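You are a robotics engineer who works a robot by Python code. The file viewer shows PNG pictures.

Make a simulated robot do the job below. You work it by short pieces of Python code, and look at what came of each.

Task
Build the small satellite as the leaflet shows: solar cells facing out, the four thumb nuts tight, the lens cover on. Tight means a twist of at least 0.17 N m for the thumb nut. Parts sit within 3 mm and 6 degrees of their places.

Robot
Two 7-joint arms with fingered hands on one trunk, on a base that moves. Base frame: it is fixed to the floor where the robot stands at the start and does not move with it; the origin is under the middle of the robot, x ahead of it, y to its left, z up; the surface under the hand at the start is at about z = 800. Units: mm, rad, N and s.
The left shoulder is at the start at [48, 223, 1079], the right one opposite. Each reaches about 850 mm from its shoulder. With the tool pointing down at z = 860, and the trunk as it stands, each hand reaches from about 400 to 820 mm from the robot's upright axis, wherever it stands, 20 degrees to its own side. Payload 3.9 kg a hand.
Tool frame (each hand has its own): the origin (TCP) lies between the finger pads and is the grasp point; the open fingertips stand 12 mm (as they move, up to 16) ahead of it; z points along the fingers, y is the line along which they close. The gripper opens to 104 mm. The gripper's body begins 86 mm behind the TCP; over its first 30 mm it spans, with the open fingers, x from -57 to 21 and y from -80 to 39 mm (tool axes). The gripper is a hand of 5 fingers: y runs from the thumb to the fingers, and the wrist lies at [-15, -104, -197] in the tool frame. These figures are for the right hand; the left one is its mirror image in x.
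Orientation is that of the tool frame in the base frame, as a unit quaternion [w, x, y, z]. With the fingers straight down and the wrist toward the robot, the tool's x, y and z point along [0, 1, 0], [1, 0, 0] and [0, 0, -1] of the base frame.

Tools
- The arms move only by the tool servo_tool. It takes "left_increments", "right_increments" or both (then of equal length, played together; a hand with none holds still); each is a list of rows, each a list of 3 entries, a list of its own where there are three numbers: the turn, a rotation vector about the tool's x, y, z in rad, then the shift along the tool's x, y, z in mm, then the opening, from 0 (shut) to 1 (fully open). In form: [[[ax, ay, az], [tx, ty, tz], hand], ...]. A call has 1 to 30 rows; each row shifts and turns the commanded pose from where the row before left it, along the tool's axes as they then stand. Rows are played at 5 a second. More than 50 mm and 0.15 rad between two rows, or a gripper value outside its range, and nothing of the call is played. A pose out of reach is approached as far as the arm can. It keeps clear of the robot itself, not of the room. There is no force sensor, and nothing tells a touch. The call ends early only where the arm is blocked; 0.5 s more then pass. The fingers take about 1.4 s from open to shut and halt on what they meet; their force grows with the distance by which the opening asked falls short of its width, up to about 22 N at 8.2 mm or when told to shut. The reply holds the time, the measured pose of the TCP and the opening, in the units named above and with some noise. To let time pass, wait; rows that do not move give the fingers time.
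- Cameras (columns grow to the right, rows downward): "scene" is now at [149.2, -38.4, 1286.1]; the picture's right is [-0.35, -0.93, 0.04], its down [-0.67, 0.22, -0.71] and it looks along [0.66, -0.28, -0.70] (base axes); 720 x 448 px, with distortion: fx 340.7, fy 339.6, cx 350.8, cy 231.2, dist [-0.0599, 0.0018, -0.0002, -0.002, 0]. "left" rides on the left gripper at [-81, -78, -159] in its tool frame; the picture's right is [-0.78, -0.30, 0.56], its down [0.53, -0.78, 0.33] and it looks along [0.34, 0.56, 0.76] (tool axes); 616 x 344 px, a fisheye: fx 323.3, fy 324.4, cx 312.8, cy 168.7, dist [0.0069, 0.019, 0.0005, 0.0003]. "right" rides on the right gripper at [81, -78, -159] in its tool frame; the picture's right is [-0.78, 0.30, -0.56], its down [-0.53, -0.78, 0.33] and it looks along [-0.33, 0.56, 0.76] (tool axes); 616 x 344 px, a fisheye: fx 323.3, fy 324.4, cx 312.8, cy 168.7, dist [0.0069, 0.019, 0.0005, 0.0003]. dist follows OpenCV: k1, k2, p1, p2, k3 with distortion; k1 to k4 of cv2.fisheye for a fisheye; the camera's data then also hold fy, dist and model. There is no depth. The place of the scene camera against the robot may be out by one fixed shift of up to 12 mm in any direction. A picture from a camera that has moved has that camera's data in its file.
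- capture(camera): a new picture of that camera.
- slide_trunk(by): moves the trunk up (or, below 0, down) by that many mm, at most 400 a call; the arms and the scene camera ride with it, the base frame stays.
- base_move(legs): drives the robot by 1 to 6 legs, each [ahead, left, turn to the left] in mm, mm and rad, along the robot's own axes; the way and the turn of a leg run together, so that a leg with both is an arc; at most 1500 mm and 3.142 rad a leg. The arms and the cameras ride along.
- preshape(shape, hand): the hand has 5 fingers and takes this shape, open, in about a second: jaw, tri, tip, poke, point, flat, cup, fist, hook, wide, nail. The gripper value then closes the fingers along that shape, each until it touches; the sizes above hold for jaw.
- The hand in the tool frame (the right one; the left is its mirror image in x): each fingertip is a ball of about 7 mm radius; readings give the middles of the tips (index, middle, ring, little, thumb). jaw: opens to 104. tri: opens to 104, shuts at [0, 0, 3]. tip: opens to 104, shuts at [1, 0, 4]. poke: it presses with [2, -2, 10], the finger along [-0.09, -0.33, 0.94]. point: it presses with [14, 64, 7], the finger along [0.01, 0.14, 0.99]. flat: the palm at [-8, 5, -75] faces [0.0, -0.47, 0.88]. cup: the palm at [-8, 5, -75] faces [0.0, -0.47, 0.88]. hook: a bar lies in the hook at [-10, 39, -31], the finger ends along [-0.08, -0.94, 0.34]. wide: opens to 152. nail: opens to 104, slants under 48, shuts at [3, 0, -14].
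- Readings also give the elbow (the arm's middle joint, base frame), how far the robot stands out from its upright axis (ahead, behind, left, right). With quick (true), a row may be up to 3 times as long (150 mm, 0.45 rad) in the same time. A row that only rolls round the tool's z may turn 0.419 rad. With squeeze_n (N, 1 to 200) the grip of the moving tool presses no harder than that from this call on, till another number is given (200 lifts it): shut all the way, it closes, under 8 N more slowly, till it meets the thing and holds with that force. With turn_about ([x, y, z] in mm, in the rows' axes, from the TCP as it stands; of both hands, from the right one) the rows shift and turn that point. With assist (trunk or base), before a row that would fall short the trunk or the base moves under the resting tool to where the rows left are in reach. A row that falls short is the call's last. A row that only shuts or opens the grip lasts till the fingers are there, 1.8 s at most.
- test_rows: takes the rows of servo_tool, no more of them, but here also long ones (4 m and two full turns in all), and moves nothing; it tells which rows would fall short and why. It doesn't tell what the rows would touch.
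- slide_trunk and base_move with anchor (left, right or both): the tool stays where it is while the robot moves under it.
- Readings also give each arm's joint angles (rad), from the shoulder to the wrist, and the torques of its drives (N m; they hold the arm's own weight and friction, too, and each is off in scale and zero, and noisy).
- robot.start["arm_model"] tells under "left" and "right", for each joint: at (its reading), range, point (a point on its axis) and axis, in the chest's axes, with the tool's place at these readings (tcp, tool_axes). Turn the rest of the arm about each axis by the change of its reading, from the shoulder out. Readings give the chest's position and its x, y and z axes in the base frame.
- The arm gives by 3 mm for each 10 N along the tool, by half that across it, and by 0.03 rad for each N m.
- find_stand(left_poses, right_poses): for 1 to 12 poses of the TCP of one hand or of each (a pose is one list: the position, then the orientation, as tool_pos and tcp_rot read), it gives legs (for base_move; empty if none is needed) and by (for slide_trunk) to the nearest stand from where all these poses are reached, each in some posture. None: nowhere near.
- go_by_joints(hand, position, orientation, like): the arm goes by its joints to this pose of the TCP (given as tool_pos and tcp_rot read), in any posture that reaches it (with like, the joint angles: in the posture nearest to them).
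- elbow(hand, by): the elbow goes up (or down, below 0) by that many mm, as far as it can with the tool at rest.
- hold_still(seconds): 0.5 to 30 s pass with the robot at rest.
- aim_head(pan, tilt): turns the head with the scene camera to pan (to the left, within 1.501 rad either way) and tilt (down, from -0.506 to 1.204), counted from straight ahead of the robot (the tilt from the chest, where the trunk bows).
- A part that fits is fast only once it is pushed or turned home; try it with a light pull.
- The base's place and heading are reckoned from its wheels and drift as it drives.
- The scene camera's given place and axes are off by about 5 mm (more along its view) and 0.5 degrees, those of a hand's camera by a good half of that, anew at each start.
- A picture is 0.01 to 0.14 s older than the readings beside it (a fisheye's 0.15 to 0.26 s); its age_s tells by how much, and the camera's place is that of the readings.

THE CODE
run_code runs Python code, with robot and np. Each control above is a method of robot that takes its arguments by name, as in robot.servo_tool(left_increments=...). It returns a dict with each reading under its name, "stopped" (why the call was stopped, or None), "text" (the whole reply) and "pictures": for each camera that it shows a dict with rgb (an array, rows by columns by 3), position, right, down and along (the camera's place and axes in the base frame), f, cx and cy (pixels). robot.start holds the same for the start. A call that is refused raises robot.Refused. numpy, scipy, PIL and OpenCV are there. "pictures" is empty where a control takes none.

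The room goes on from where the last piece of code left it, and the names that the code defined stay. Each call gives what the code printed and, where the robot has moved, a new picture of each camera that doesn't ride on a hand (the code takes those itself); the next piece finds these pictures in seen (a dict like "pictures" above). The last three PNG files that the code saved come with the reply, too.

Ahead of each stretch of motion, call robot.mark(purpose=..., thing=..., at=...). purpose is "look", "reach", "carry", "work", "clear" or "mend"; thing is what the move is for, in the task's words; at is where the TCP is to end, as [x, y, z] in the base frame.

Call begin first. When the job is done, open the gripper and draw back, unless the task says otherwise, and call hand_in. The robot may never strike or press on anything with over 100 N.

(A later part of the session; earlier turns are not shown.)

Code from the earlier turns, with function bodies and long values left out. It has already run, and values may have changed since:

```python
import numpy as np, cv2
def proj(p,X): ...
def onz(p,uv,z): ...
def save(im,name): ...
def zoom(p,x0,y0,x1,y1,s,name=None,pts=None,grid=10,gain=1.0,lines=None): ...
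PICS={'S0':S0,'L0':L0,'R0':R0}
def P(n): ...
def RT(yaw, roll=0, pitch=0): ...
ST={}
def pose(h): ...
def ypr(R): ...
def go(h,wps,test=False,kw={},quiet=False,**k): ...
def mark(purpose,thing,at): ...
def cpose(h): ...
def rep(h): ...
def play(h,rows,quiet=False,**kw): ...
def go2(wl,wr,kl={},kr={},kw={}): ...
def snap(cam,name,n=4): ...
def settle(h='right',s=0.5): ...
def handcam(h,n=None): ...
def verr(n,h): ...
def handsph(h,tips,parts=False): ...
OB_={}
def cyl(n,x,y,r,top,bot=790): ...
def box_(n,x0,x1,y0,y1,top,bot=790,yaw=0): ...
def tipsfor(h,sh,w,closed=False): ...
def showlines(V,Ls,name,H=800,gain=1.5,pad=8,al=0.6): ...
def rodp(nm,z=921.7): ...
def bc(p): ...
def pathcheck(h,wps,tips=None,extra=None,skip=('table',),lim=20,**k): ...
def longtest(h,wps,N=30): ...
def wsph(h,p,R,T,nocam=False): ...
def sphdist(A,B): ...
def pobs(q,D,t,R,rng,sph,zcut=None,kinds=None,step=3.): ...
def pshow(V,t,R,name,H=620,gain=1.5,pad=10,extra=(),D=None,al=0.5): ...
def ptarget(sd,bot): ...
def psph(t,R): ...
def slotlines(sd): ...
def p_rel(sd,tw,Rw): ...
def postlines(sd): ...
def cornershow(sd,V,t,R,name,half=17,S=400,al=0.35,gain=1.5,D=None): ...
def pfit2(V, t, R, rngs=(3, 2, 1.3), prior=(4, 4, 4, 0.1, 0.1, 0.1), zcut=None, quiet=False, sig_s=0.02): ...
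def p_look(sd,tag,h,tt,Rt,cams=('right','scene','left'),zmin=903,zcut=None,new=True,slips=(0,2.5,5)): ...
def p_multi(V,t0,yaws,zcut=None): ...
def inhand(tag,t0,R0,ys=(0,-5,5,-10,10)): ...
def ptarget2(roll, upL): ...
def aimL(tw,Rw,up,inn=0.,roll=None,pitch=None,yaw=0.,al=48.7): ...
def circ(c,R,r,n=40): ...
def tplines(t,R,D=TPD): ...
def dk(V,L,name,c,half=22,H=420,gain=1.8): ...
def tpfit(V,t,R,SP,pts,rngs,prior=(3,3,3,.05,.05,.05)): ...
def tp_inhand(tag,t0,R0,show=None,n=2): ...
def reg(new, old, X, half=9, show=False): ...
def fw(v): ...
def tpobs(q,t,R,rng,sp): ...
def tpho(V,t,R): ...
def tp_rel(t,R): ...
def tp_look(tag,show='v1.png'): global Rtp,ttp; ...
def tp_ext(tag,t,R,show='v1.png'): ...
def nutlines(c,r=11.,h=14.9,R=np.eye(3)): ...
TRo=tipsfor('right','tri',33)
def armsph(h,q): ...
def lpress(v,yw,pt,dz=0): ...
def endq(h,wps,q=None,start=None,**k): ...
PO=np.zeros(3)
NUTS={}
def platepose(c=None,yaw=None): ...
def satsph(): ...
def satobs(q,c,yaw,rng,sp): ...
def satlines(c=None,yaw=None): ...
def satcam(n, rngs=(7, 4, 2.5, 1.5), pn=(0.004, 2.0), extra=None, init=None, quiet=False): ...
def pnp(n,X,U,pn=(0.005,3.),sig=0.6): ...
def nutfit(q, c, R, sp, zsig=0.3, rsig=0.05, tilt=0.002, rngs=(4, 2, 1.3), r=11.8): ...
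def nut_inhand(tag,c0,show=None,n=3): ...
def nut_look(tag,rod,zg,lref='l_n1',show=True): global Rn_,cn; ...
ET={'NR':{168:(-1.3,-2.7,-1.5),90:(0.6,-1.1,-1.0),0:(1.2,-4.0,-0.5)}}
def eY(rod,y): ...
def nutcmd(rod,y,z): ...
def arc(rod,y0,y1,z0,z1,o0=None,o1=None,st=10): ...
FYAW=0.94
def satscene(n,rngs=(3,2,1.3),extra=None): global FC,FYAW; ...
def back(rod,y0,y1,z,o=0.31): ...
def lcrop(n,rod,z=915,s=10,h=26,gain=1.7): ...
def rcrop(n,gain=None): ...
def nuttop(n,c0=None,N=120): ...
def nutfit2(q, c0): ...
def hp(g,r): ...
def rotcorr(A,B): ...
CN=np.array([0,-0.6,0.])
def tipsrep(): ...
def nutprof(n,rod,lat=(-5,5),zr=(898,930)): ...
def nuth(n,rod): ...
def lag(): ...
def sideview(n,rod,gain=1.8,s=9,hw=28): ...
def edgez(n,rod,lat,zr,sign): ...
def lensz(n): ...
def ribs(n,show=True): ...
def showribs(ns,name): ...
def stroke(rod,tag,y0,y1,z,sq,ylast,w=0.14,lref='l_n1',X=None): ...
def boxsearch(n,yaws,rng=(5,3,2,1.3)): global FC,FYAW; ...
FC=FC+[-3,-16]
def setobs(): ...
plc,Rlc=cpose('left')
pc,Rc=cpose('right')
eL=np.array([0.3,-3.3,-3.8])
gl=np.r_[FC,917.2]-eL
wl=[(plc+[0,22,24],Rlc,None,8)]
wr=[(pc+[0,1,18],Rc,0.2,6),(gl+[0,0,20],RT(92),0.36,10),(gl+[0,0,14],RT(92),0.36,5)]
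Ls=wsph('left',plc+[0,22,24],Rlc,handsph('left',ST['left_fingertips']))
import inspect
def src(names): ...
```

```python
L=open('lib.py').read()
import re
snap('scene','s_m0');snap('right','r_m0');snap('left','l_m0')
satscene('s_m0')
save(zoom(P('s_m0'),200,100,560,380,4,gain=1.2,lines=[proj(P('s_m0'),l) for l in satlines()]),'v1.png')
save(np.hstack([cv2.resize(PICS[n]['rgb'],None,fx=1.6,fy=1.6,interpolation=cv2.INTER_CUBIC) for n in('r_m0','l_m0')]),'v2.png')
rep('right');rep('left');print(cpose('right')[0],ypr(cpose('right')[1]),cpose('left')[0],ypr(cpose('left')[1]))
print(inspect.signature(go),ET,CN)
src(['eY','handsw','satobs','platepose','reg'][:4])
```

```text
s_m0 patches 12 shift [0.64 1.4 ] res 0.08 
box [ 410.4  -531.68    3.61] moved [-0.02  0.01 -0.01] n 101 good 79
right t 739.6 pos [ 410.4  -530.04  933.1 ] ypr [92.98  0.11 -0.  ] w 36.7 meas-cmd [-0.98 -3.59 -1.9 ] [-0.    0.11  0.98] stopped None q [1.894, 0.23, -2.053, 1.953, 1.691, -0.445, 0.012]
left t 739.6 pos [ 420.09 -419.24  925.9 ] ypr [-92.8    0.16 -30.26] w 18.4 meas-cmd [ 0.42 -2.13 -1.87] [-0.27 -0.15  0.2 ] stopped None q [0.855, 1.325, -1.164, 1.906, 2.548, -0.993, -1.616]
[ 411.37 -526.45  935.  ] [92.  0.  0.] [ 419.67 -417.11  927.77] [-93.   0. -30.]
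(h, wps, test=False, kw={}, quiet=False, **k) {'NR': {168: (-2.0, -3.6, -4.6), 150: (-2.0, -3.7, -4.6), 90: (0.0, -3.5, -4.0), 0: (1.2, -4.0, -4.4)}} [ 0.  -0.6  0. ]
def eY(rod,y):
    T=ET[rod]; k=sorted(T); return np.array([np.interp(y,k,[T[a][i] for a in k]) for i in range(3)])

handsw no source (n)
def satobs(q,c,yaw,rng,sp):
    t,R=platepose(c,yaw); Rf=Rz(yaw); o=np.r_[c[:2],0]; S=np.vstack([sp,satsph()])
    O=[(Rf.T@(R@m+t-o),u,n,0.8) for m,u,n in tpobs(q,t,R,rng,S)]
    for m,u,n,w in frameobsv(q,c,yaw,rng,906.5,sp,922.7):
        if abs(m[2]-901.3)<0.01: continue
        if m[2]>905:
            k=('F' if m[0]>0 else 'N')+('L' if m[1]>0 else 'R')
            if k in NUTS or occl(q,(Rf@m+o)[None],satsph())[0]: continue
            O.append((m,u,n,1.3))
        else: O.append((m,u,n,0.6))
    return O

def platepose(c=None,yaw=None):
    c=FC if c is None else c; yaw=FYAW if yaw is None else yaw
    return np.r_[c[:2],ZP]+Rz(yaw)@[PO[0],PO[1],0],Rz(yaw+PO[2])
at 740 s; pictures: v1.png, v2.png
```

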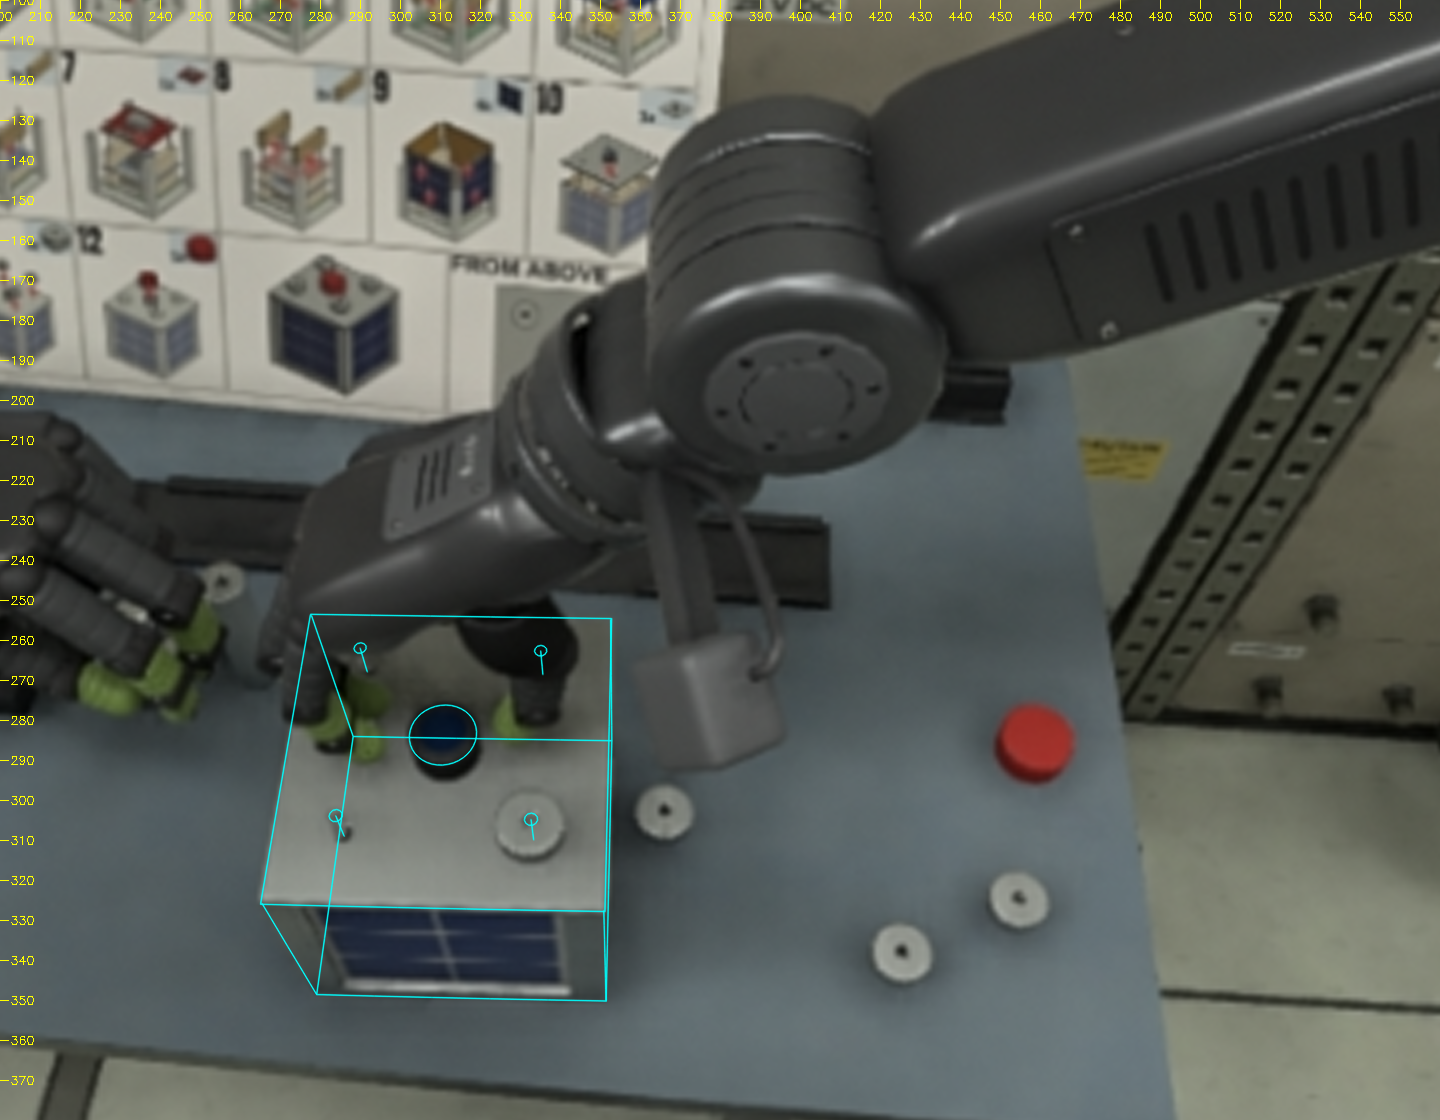

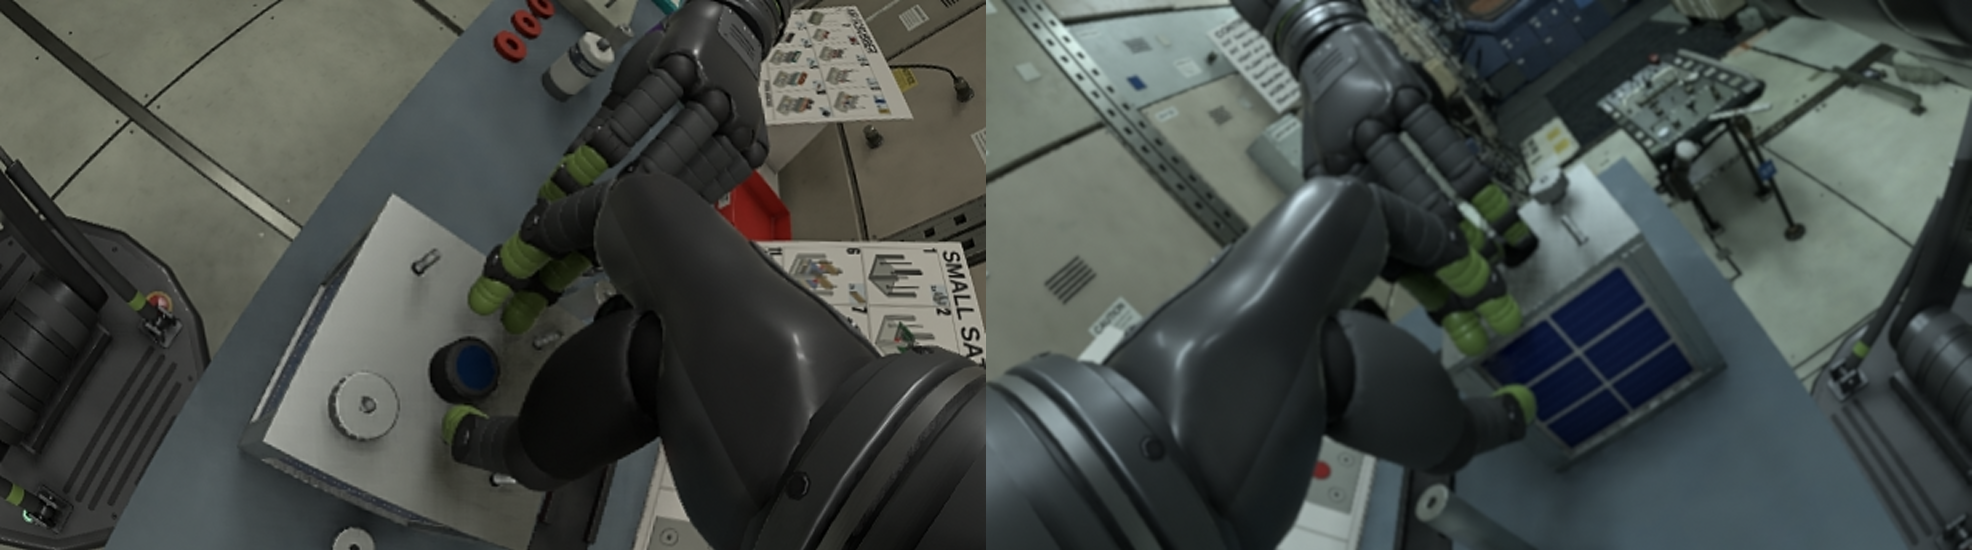

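```python
q=P('s_m0')
a=zoom(q,255,245,375,360,8,gain=1.4); b=zoom(q,255,245,375,360,8,gain=1.4,lines=[proj(q,l) for l in satlines()])
save(np.hstack([a,b]),'v1.png')
satcam('r_m0',rngs=(10,7,4,2.5,1.5)); verr('r_m0','right')
q=P('r_m0'); a=zoom(q,130,100,400,344,3.5,gain=1.2); b=zoom(q,130,100,400,344,3.5,gain=1.2,lines=[proj(q,l) for l in satlines()])
save(np.hstack([a,b]),'v2.png')
```

```text
r_m0 n 148 good 123 pn [-30.71  23.87   7.42   5.44   5.92   3.42]
vision [ 411.29 -529.11  931.71] [93.24  1.64  1.75] vis-cmd [-0.08 -2.65 -3.29] [-1.83  1.56  1.26]
at 740 s; pictures: v1.png, v2.png
```

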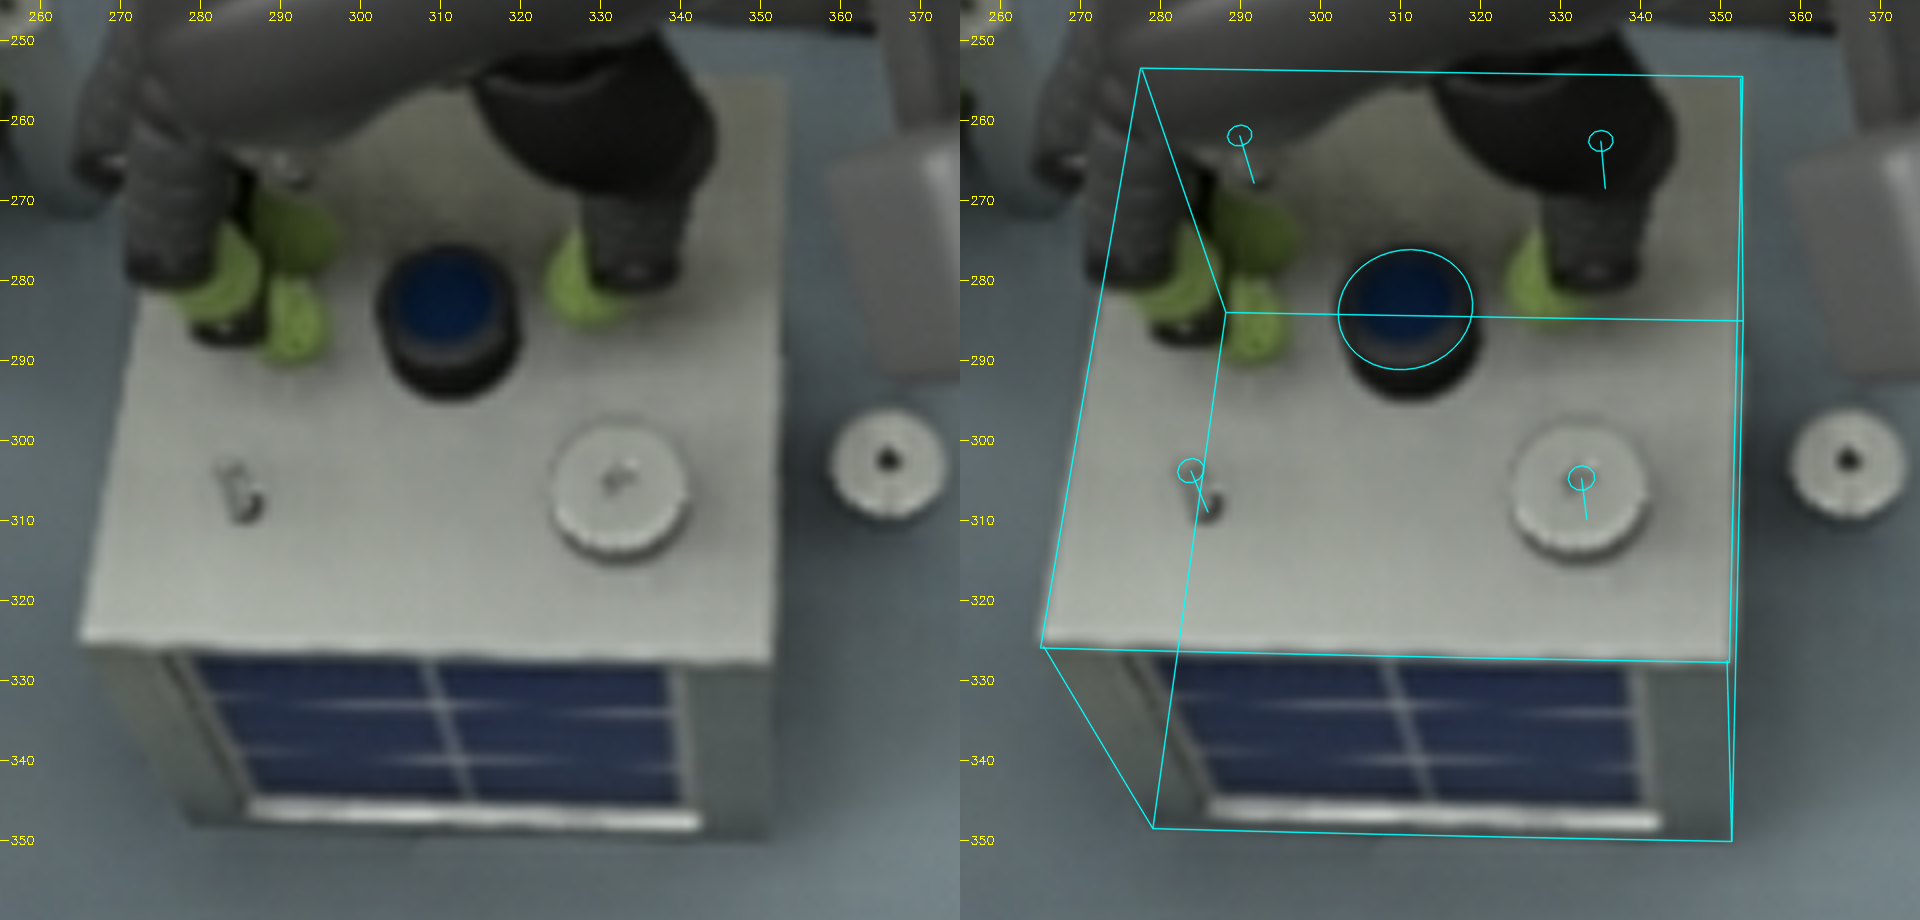

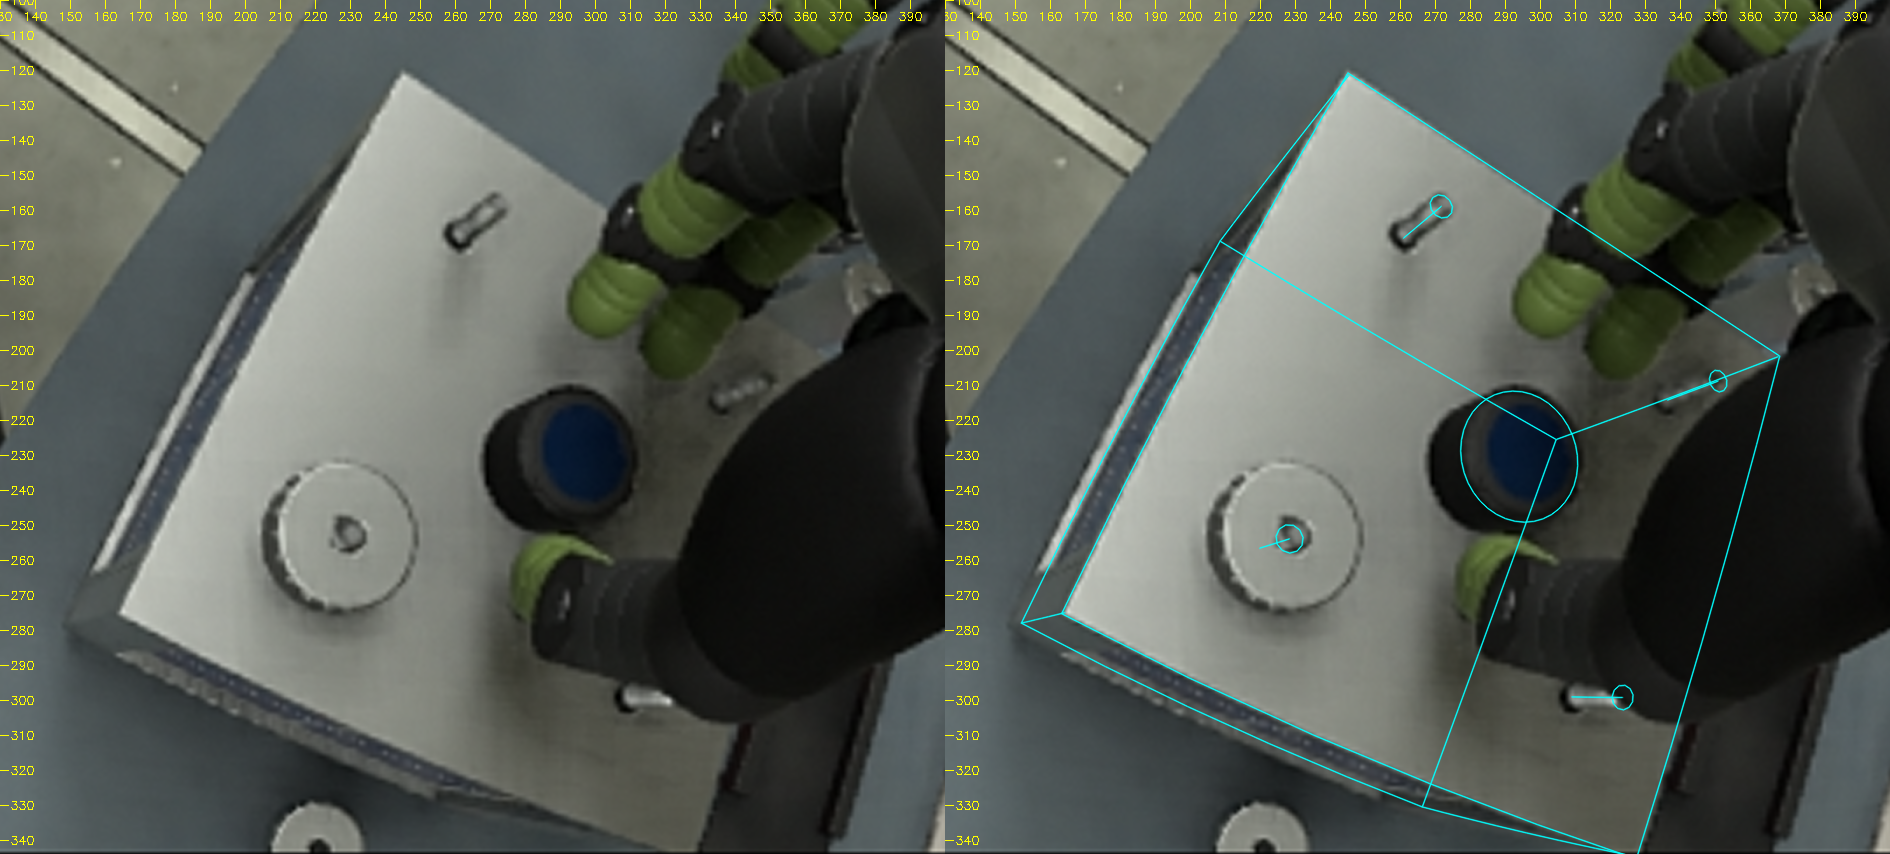

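```python
q=dict(handcam('right'),rgb=PICS['r_m0']['rgb'],name='x')
best=[]
for zt in (11,12,13):
    X=onz(q,(294.5,230.0),zt); print(zt,X)
X=onz(q,(294.5,230.0),12)
save(zoom(q,255,195,335,275,10,gain=1.8,lines=[proj(q,circ(X,np.eye(3),12.2)),proj(q,circ(X+[0,0,14.6],np.eye(3),12.2))]),'v1.png')
print(ST['right_fingertips'],ST['left_fingertips'],PO)
pl,Rl=pose('left'); print('left tips',np.array(ST['left_fingertips'])@Rl.T+pl)
TL=handsph('left',ST['left_fingertips']); SL=wsph('left',pl+[0,0,-2],Rl,TL)
for c in [(424,-508),(424,-511),(426,-514)]:
    print(c,[round(sphdist(wsph('right',np.r_[c,z],RT(90),tipsfor('right','tri',w)),SL),1) for z,w in((917,24),(917,34),(935,34))])
print(OB_.keys())
```

```text
11 [ 1.36 -2.72 11.  ]
12 [ 0.9  -2.26 12.  ]
13 [ 0.44 -1.81 13.  ]
[[8.6, 24.7, 4.5], [-8.1, 26.1, 4.3], [-25.0, -6.9, -53.9], [-36.1, -7.8, -62.2], [0.0, -27.2, 3.2]] [[-8.7, 16.5, 4.2], [8.0, 17.1, 4.2], [24.5, -6.8, -54.7], [35.6, -8.3, -61.7], [0.5, -18.3, 3.5]] [0. 0. 0.]
left tips [[ 410.59 -435.16  930.56]
 [ 427.24 -436.5   930.91]
 [ 446.07 -387.03  969.79]
 [ 457.38 -382.76  975.11]
 [ 421.32 -405.24  913.66]]
(424, -508) [np.float64(9.8), np.float64(6.9), np.float64(9.9)]
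(424, -511) [np.float64(12.8), np.float64(9.8), np.float64(12.8)]
(426, -514) [np.float64(16.1), np.float64(13.2), np.float64(16.0)]
dict_keys(['table', 'tray', 'grille', 'bluecap', 'fan2', 'fan1', 'bottle0', 'bottletop0', 'bottle1', 'bottletop1', 'bottle2', 'bottletop2', 'bottle3', 'bottletop3', 'tube1', 'tube2', 'rod1', 'rod2', 'scrub', 'strip', 'leaflet', 'leaflet2', 'rodNR', 'rodNL', 'rodFR', 'rodFL', 'teal', 'nip60', 'nip116', 'nip172', 'ring0', 'ring1', 'ring2', 'yellowcap', 'rack', 'sat', 'lens', 'n1', 'n3', 'n4', 'cover', 'nutNR'])
at 740 s; pictures: v1.png
```

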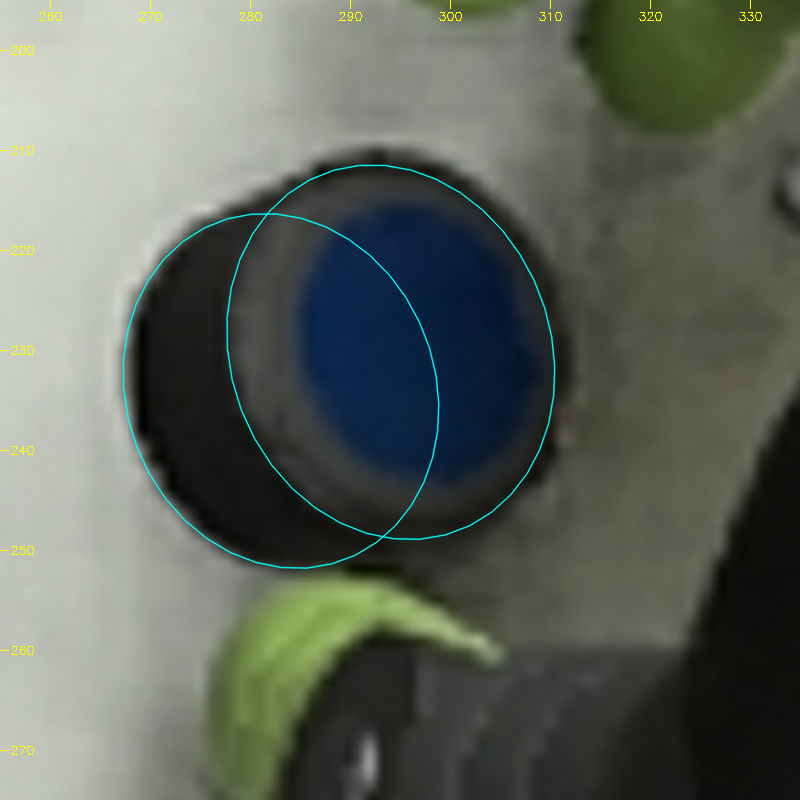

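```python
mark('mend','satellite box, back to its place',[424,-508,921])
go('right',[([410.5,-528.1,921.2],RT(92),0.32,10)],quiet=True)
play('right',[[[0,0,0],[0,0,0],0.1]],quiet=True,squeeze_n=8); tipsrep()
go('right',[([424.3,-507.8,921.2],RT(89.5),None,4)])
tipsrep()
snap('scene','s_m1');snap('right','r_m1');snap('left','l_m1')
FC=np.array([424.,-511.]);FYAW=1.2
boxsearch('s_m1',[0,2,4])
q=P('s_m1')
save(np.hstack([zoom(q,235,235,375,360,7,gain=1.4),zoom(q,235,235,375,360,7,gain=1.4,lines=[proj(q,l) for l in satlines()])]),'v1.png')
save(np.hstack([cv2.resize(PICS[n]['rgb'],None,fx=1.6,fy=1.6,interpolation=cv2.INTER_CUBIC) for n in('r_m1','l_m1')]),'v2.png')
```

```text
tips [ 9.6 14.8  4.6] [-10.1  14.    4.5] [  0.6 -18.5   4.6] w 13.1 twist lag -1.5 deg torques [11.93, -0.88, 3.69, 0.91, 0.2, -0.11, 0.04]
right t 743.9 pos [ 425.2  -510.74  921.7 ] ypr [90.69 -0.23  0.35] w 11.4 meas-cmd [ 0.9  -2.94  0.5 ] [-0.34 -0.23  1.19] stopped None q [1.834, 0.183, -2.019, 1.878, 1.616, -0.482, 0.086]
tips [ 9.4 11.2  3.7] [-8.3 10.9  3.4] [ -3.2 -12.5   1.5] w 11.4 twist lag 9.0 deg torques [12.94, -0.72, 5.86, 0.91, 0.24, 0.76, 0.23]
s_m1 patches 11 shift [0.51 0.67] res 0.10 
0 [ 436.8  -511.76   -8.09] 23 15
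2 [ 431.62 -504.03   -1.53] 22 16
4 [ 427.8  -518.23    3.52] 60 40
at 744 s; pictures: scene, v1.png, v2.png
```

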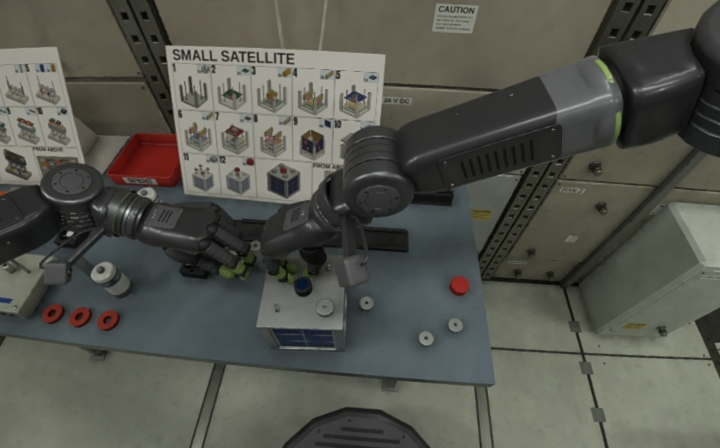

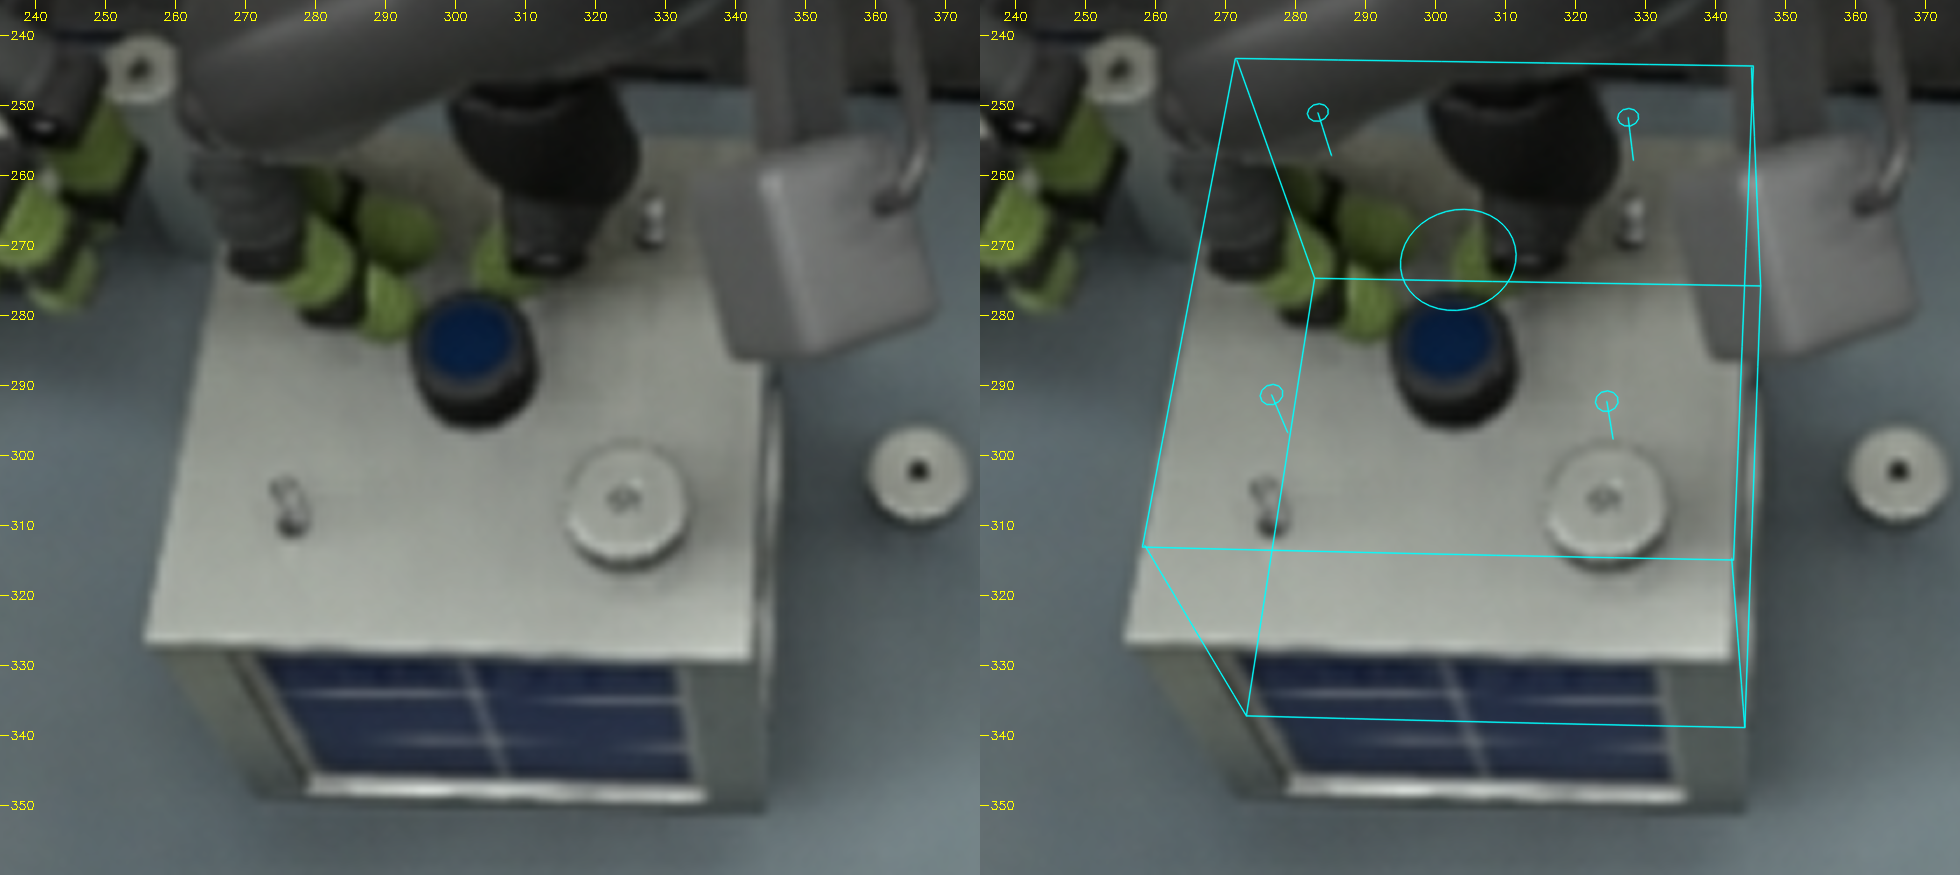

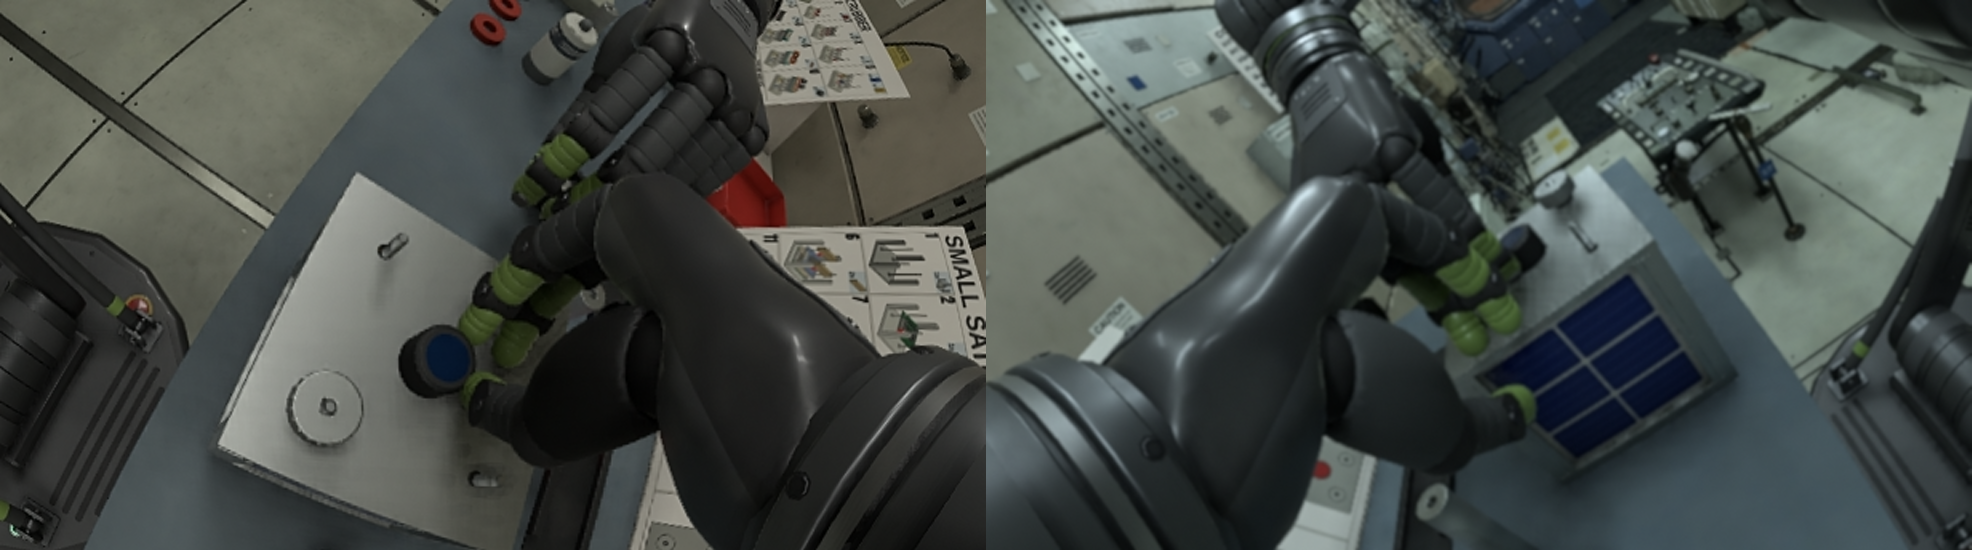

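```python
FC=np.array([409.,-518.]);FYAW=3.6
boxsearch('s_m1',[2.5,4])
q=P('s_m1')
save(np.hstack([zoom(q,235,235,375,360,7,gain=1.4),zoom(q,235,235,375,360,7,gain=1.4,lines=[proj(q,l) for l in satlines()])]),'v1.png')
setobs()
print(rodp('NR'),rodp('FR'),rodp('FL'),rodp('NL'))
p0=cpose('right')[0]
wps=[(p0+[-3,0,16],RT(95),0.36),(nutcmd('NR',135,938),RT(135),0.34),(nutcmd('NR',135,922),RT(135),0.34)]
longtest('right',wps); pathcheck('right',wps)
```

```text
s_m1 patches 11 shift [0.51 0.67] res 0.10 
2.5 [ 407.01 -519.81    3.11] 97 79
4 [ 407.01 -519.81    3.11] 97 78
[ 374.9 -555.6  921.7] [ 442.8  -551.91  921.7 ] [ 439.11 -484.01  921.7 ] [ 371.21 -487.7   921.7 ]
every row is in reach
right fingertips at the last pose, as now bent (base frame): [[363.0, -550.0, 920.0], [375.0, -538.0, 921.0], [399.0, -539.0, 983.0], [408.0, -531.0, 989.0], [388.0, -558.0, 922.0]]
10 rows; margin 0.56 err 0.0 end elbow [ 437. -909. 1179.] q [ 1.61  0.27 -1.75  1.82  2.08 -0.98 -1.01] {'rodFL': (1.6, 'middletip', [424.0, -508.0, 924.0]), 'lens': (1.7, 'thumbtip', [424.0, -508.0, 924.0]), 'sat': (8.5, 'indextip', [424.0, -508.0, 924.0]), 'nutNR': (-2.5, 'indextip', [376.0, -552.0, 926.0]), 'rodNR': (3.5, 'thumbtip', [376.0, -552.0, 926.0])}
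at 744 s; pictures: scene, v1.png
```

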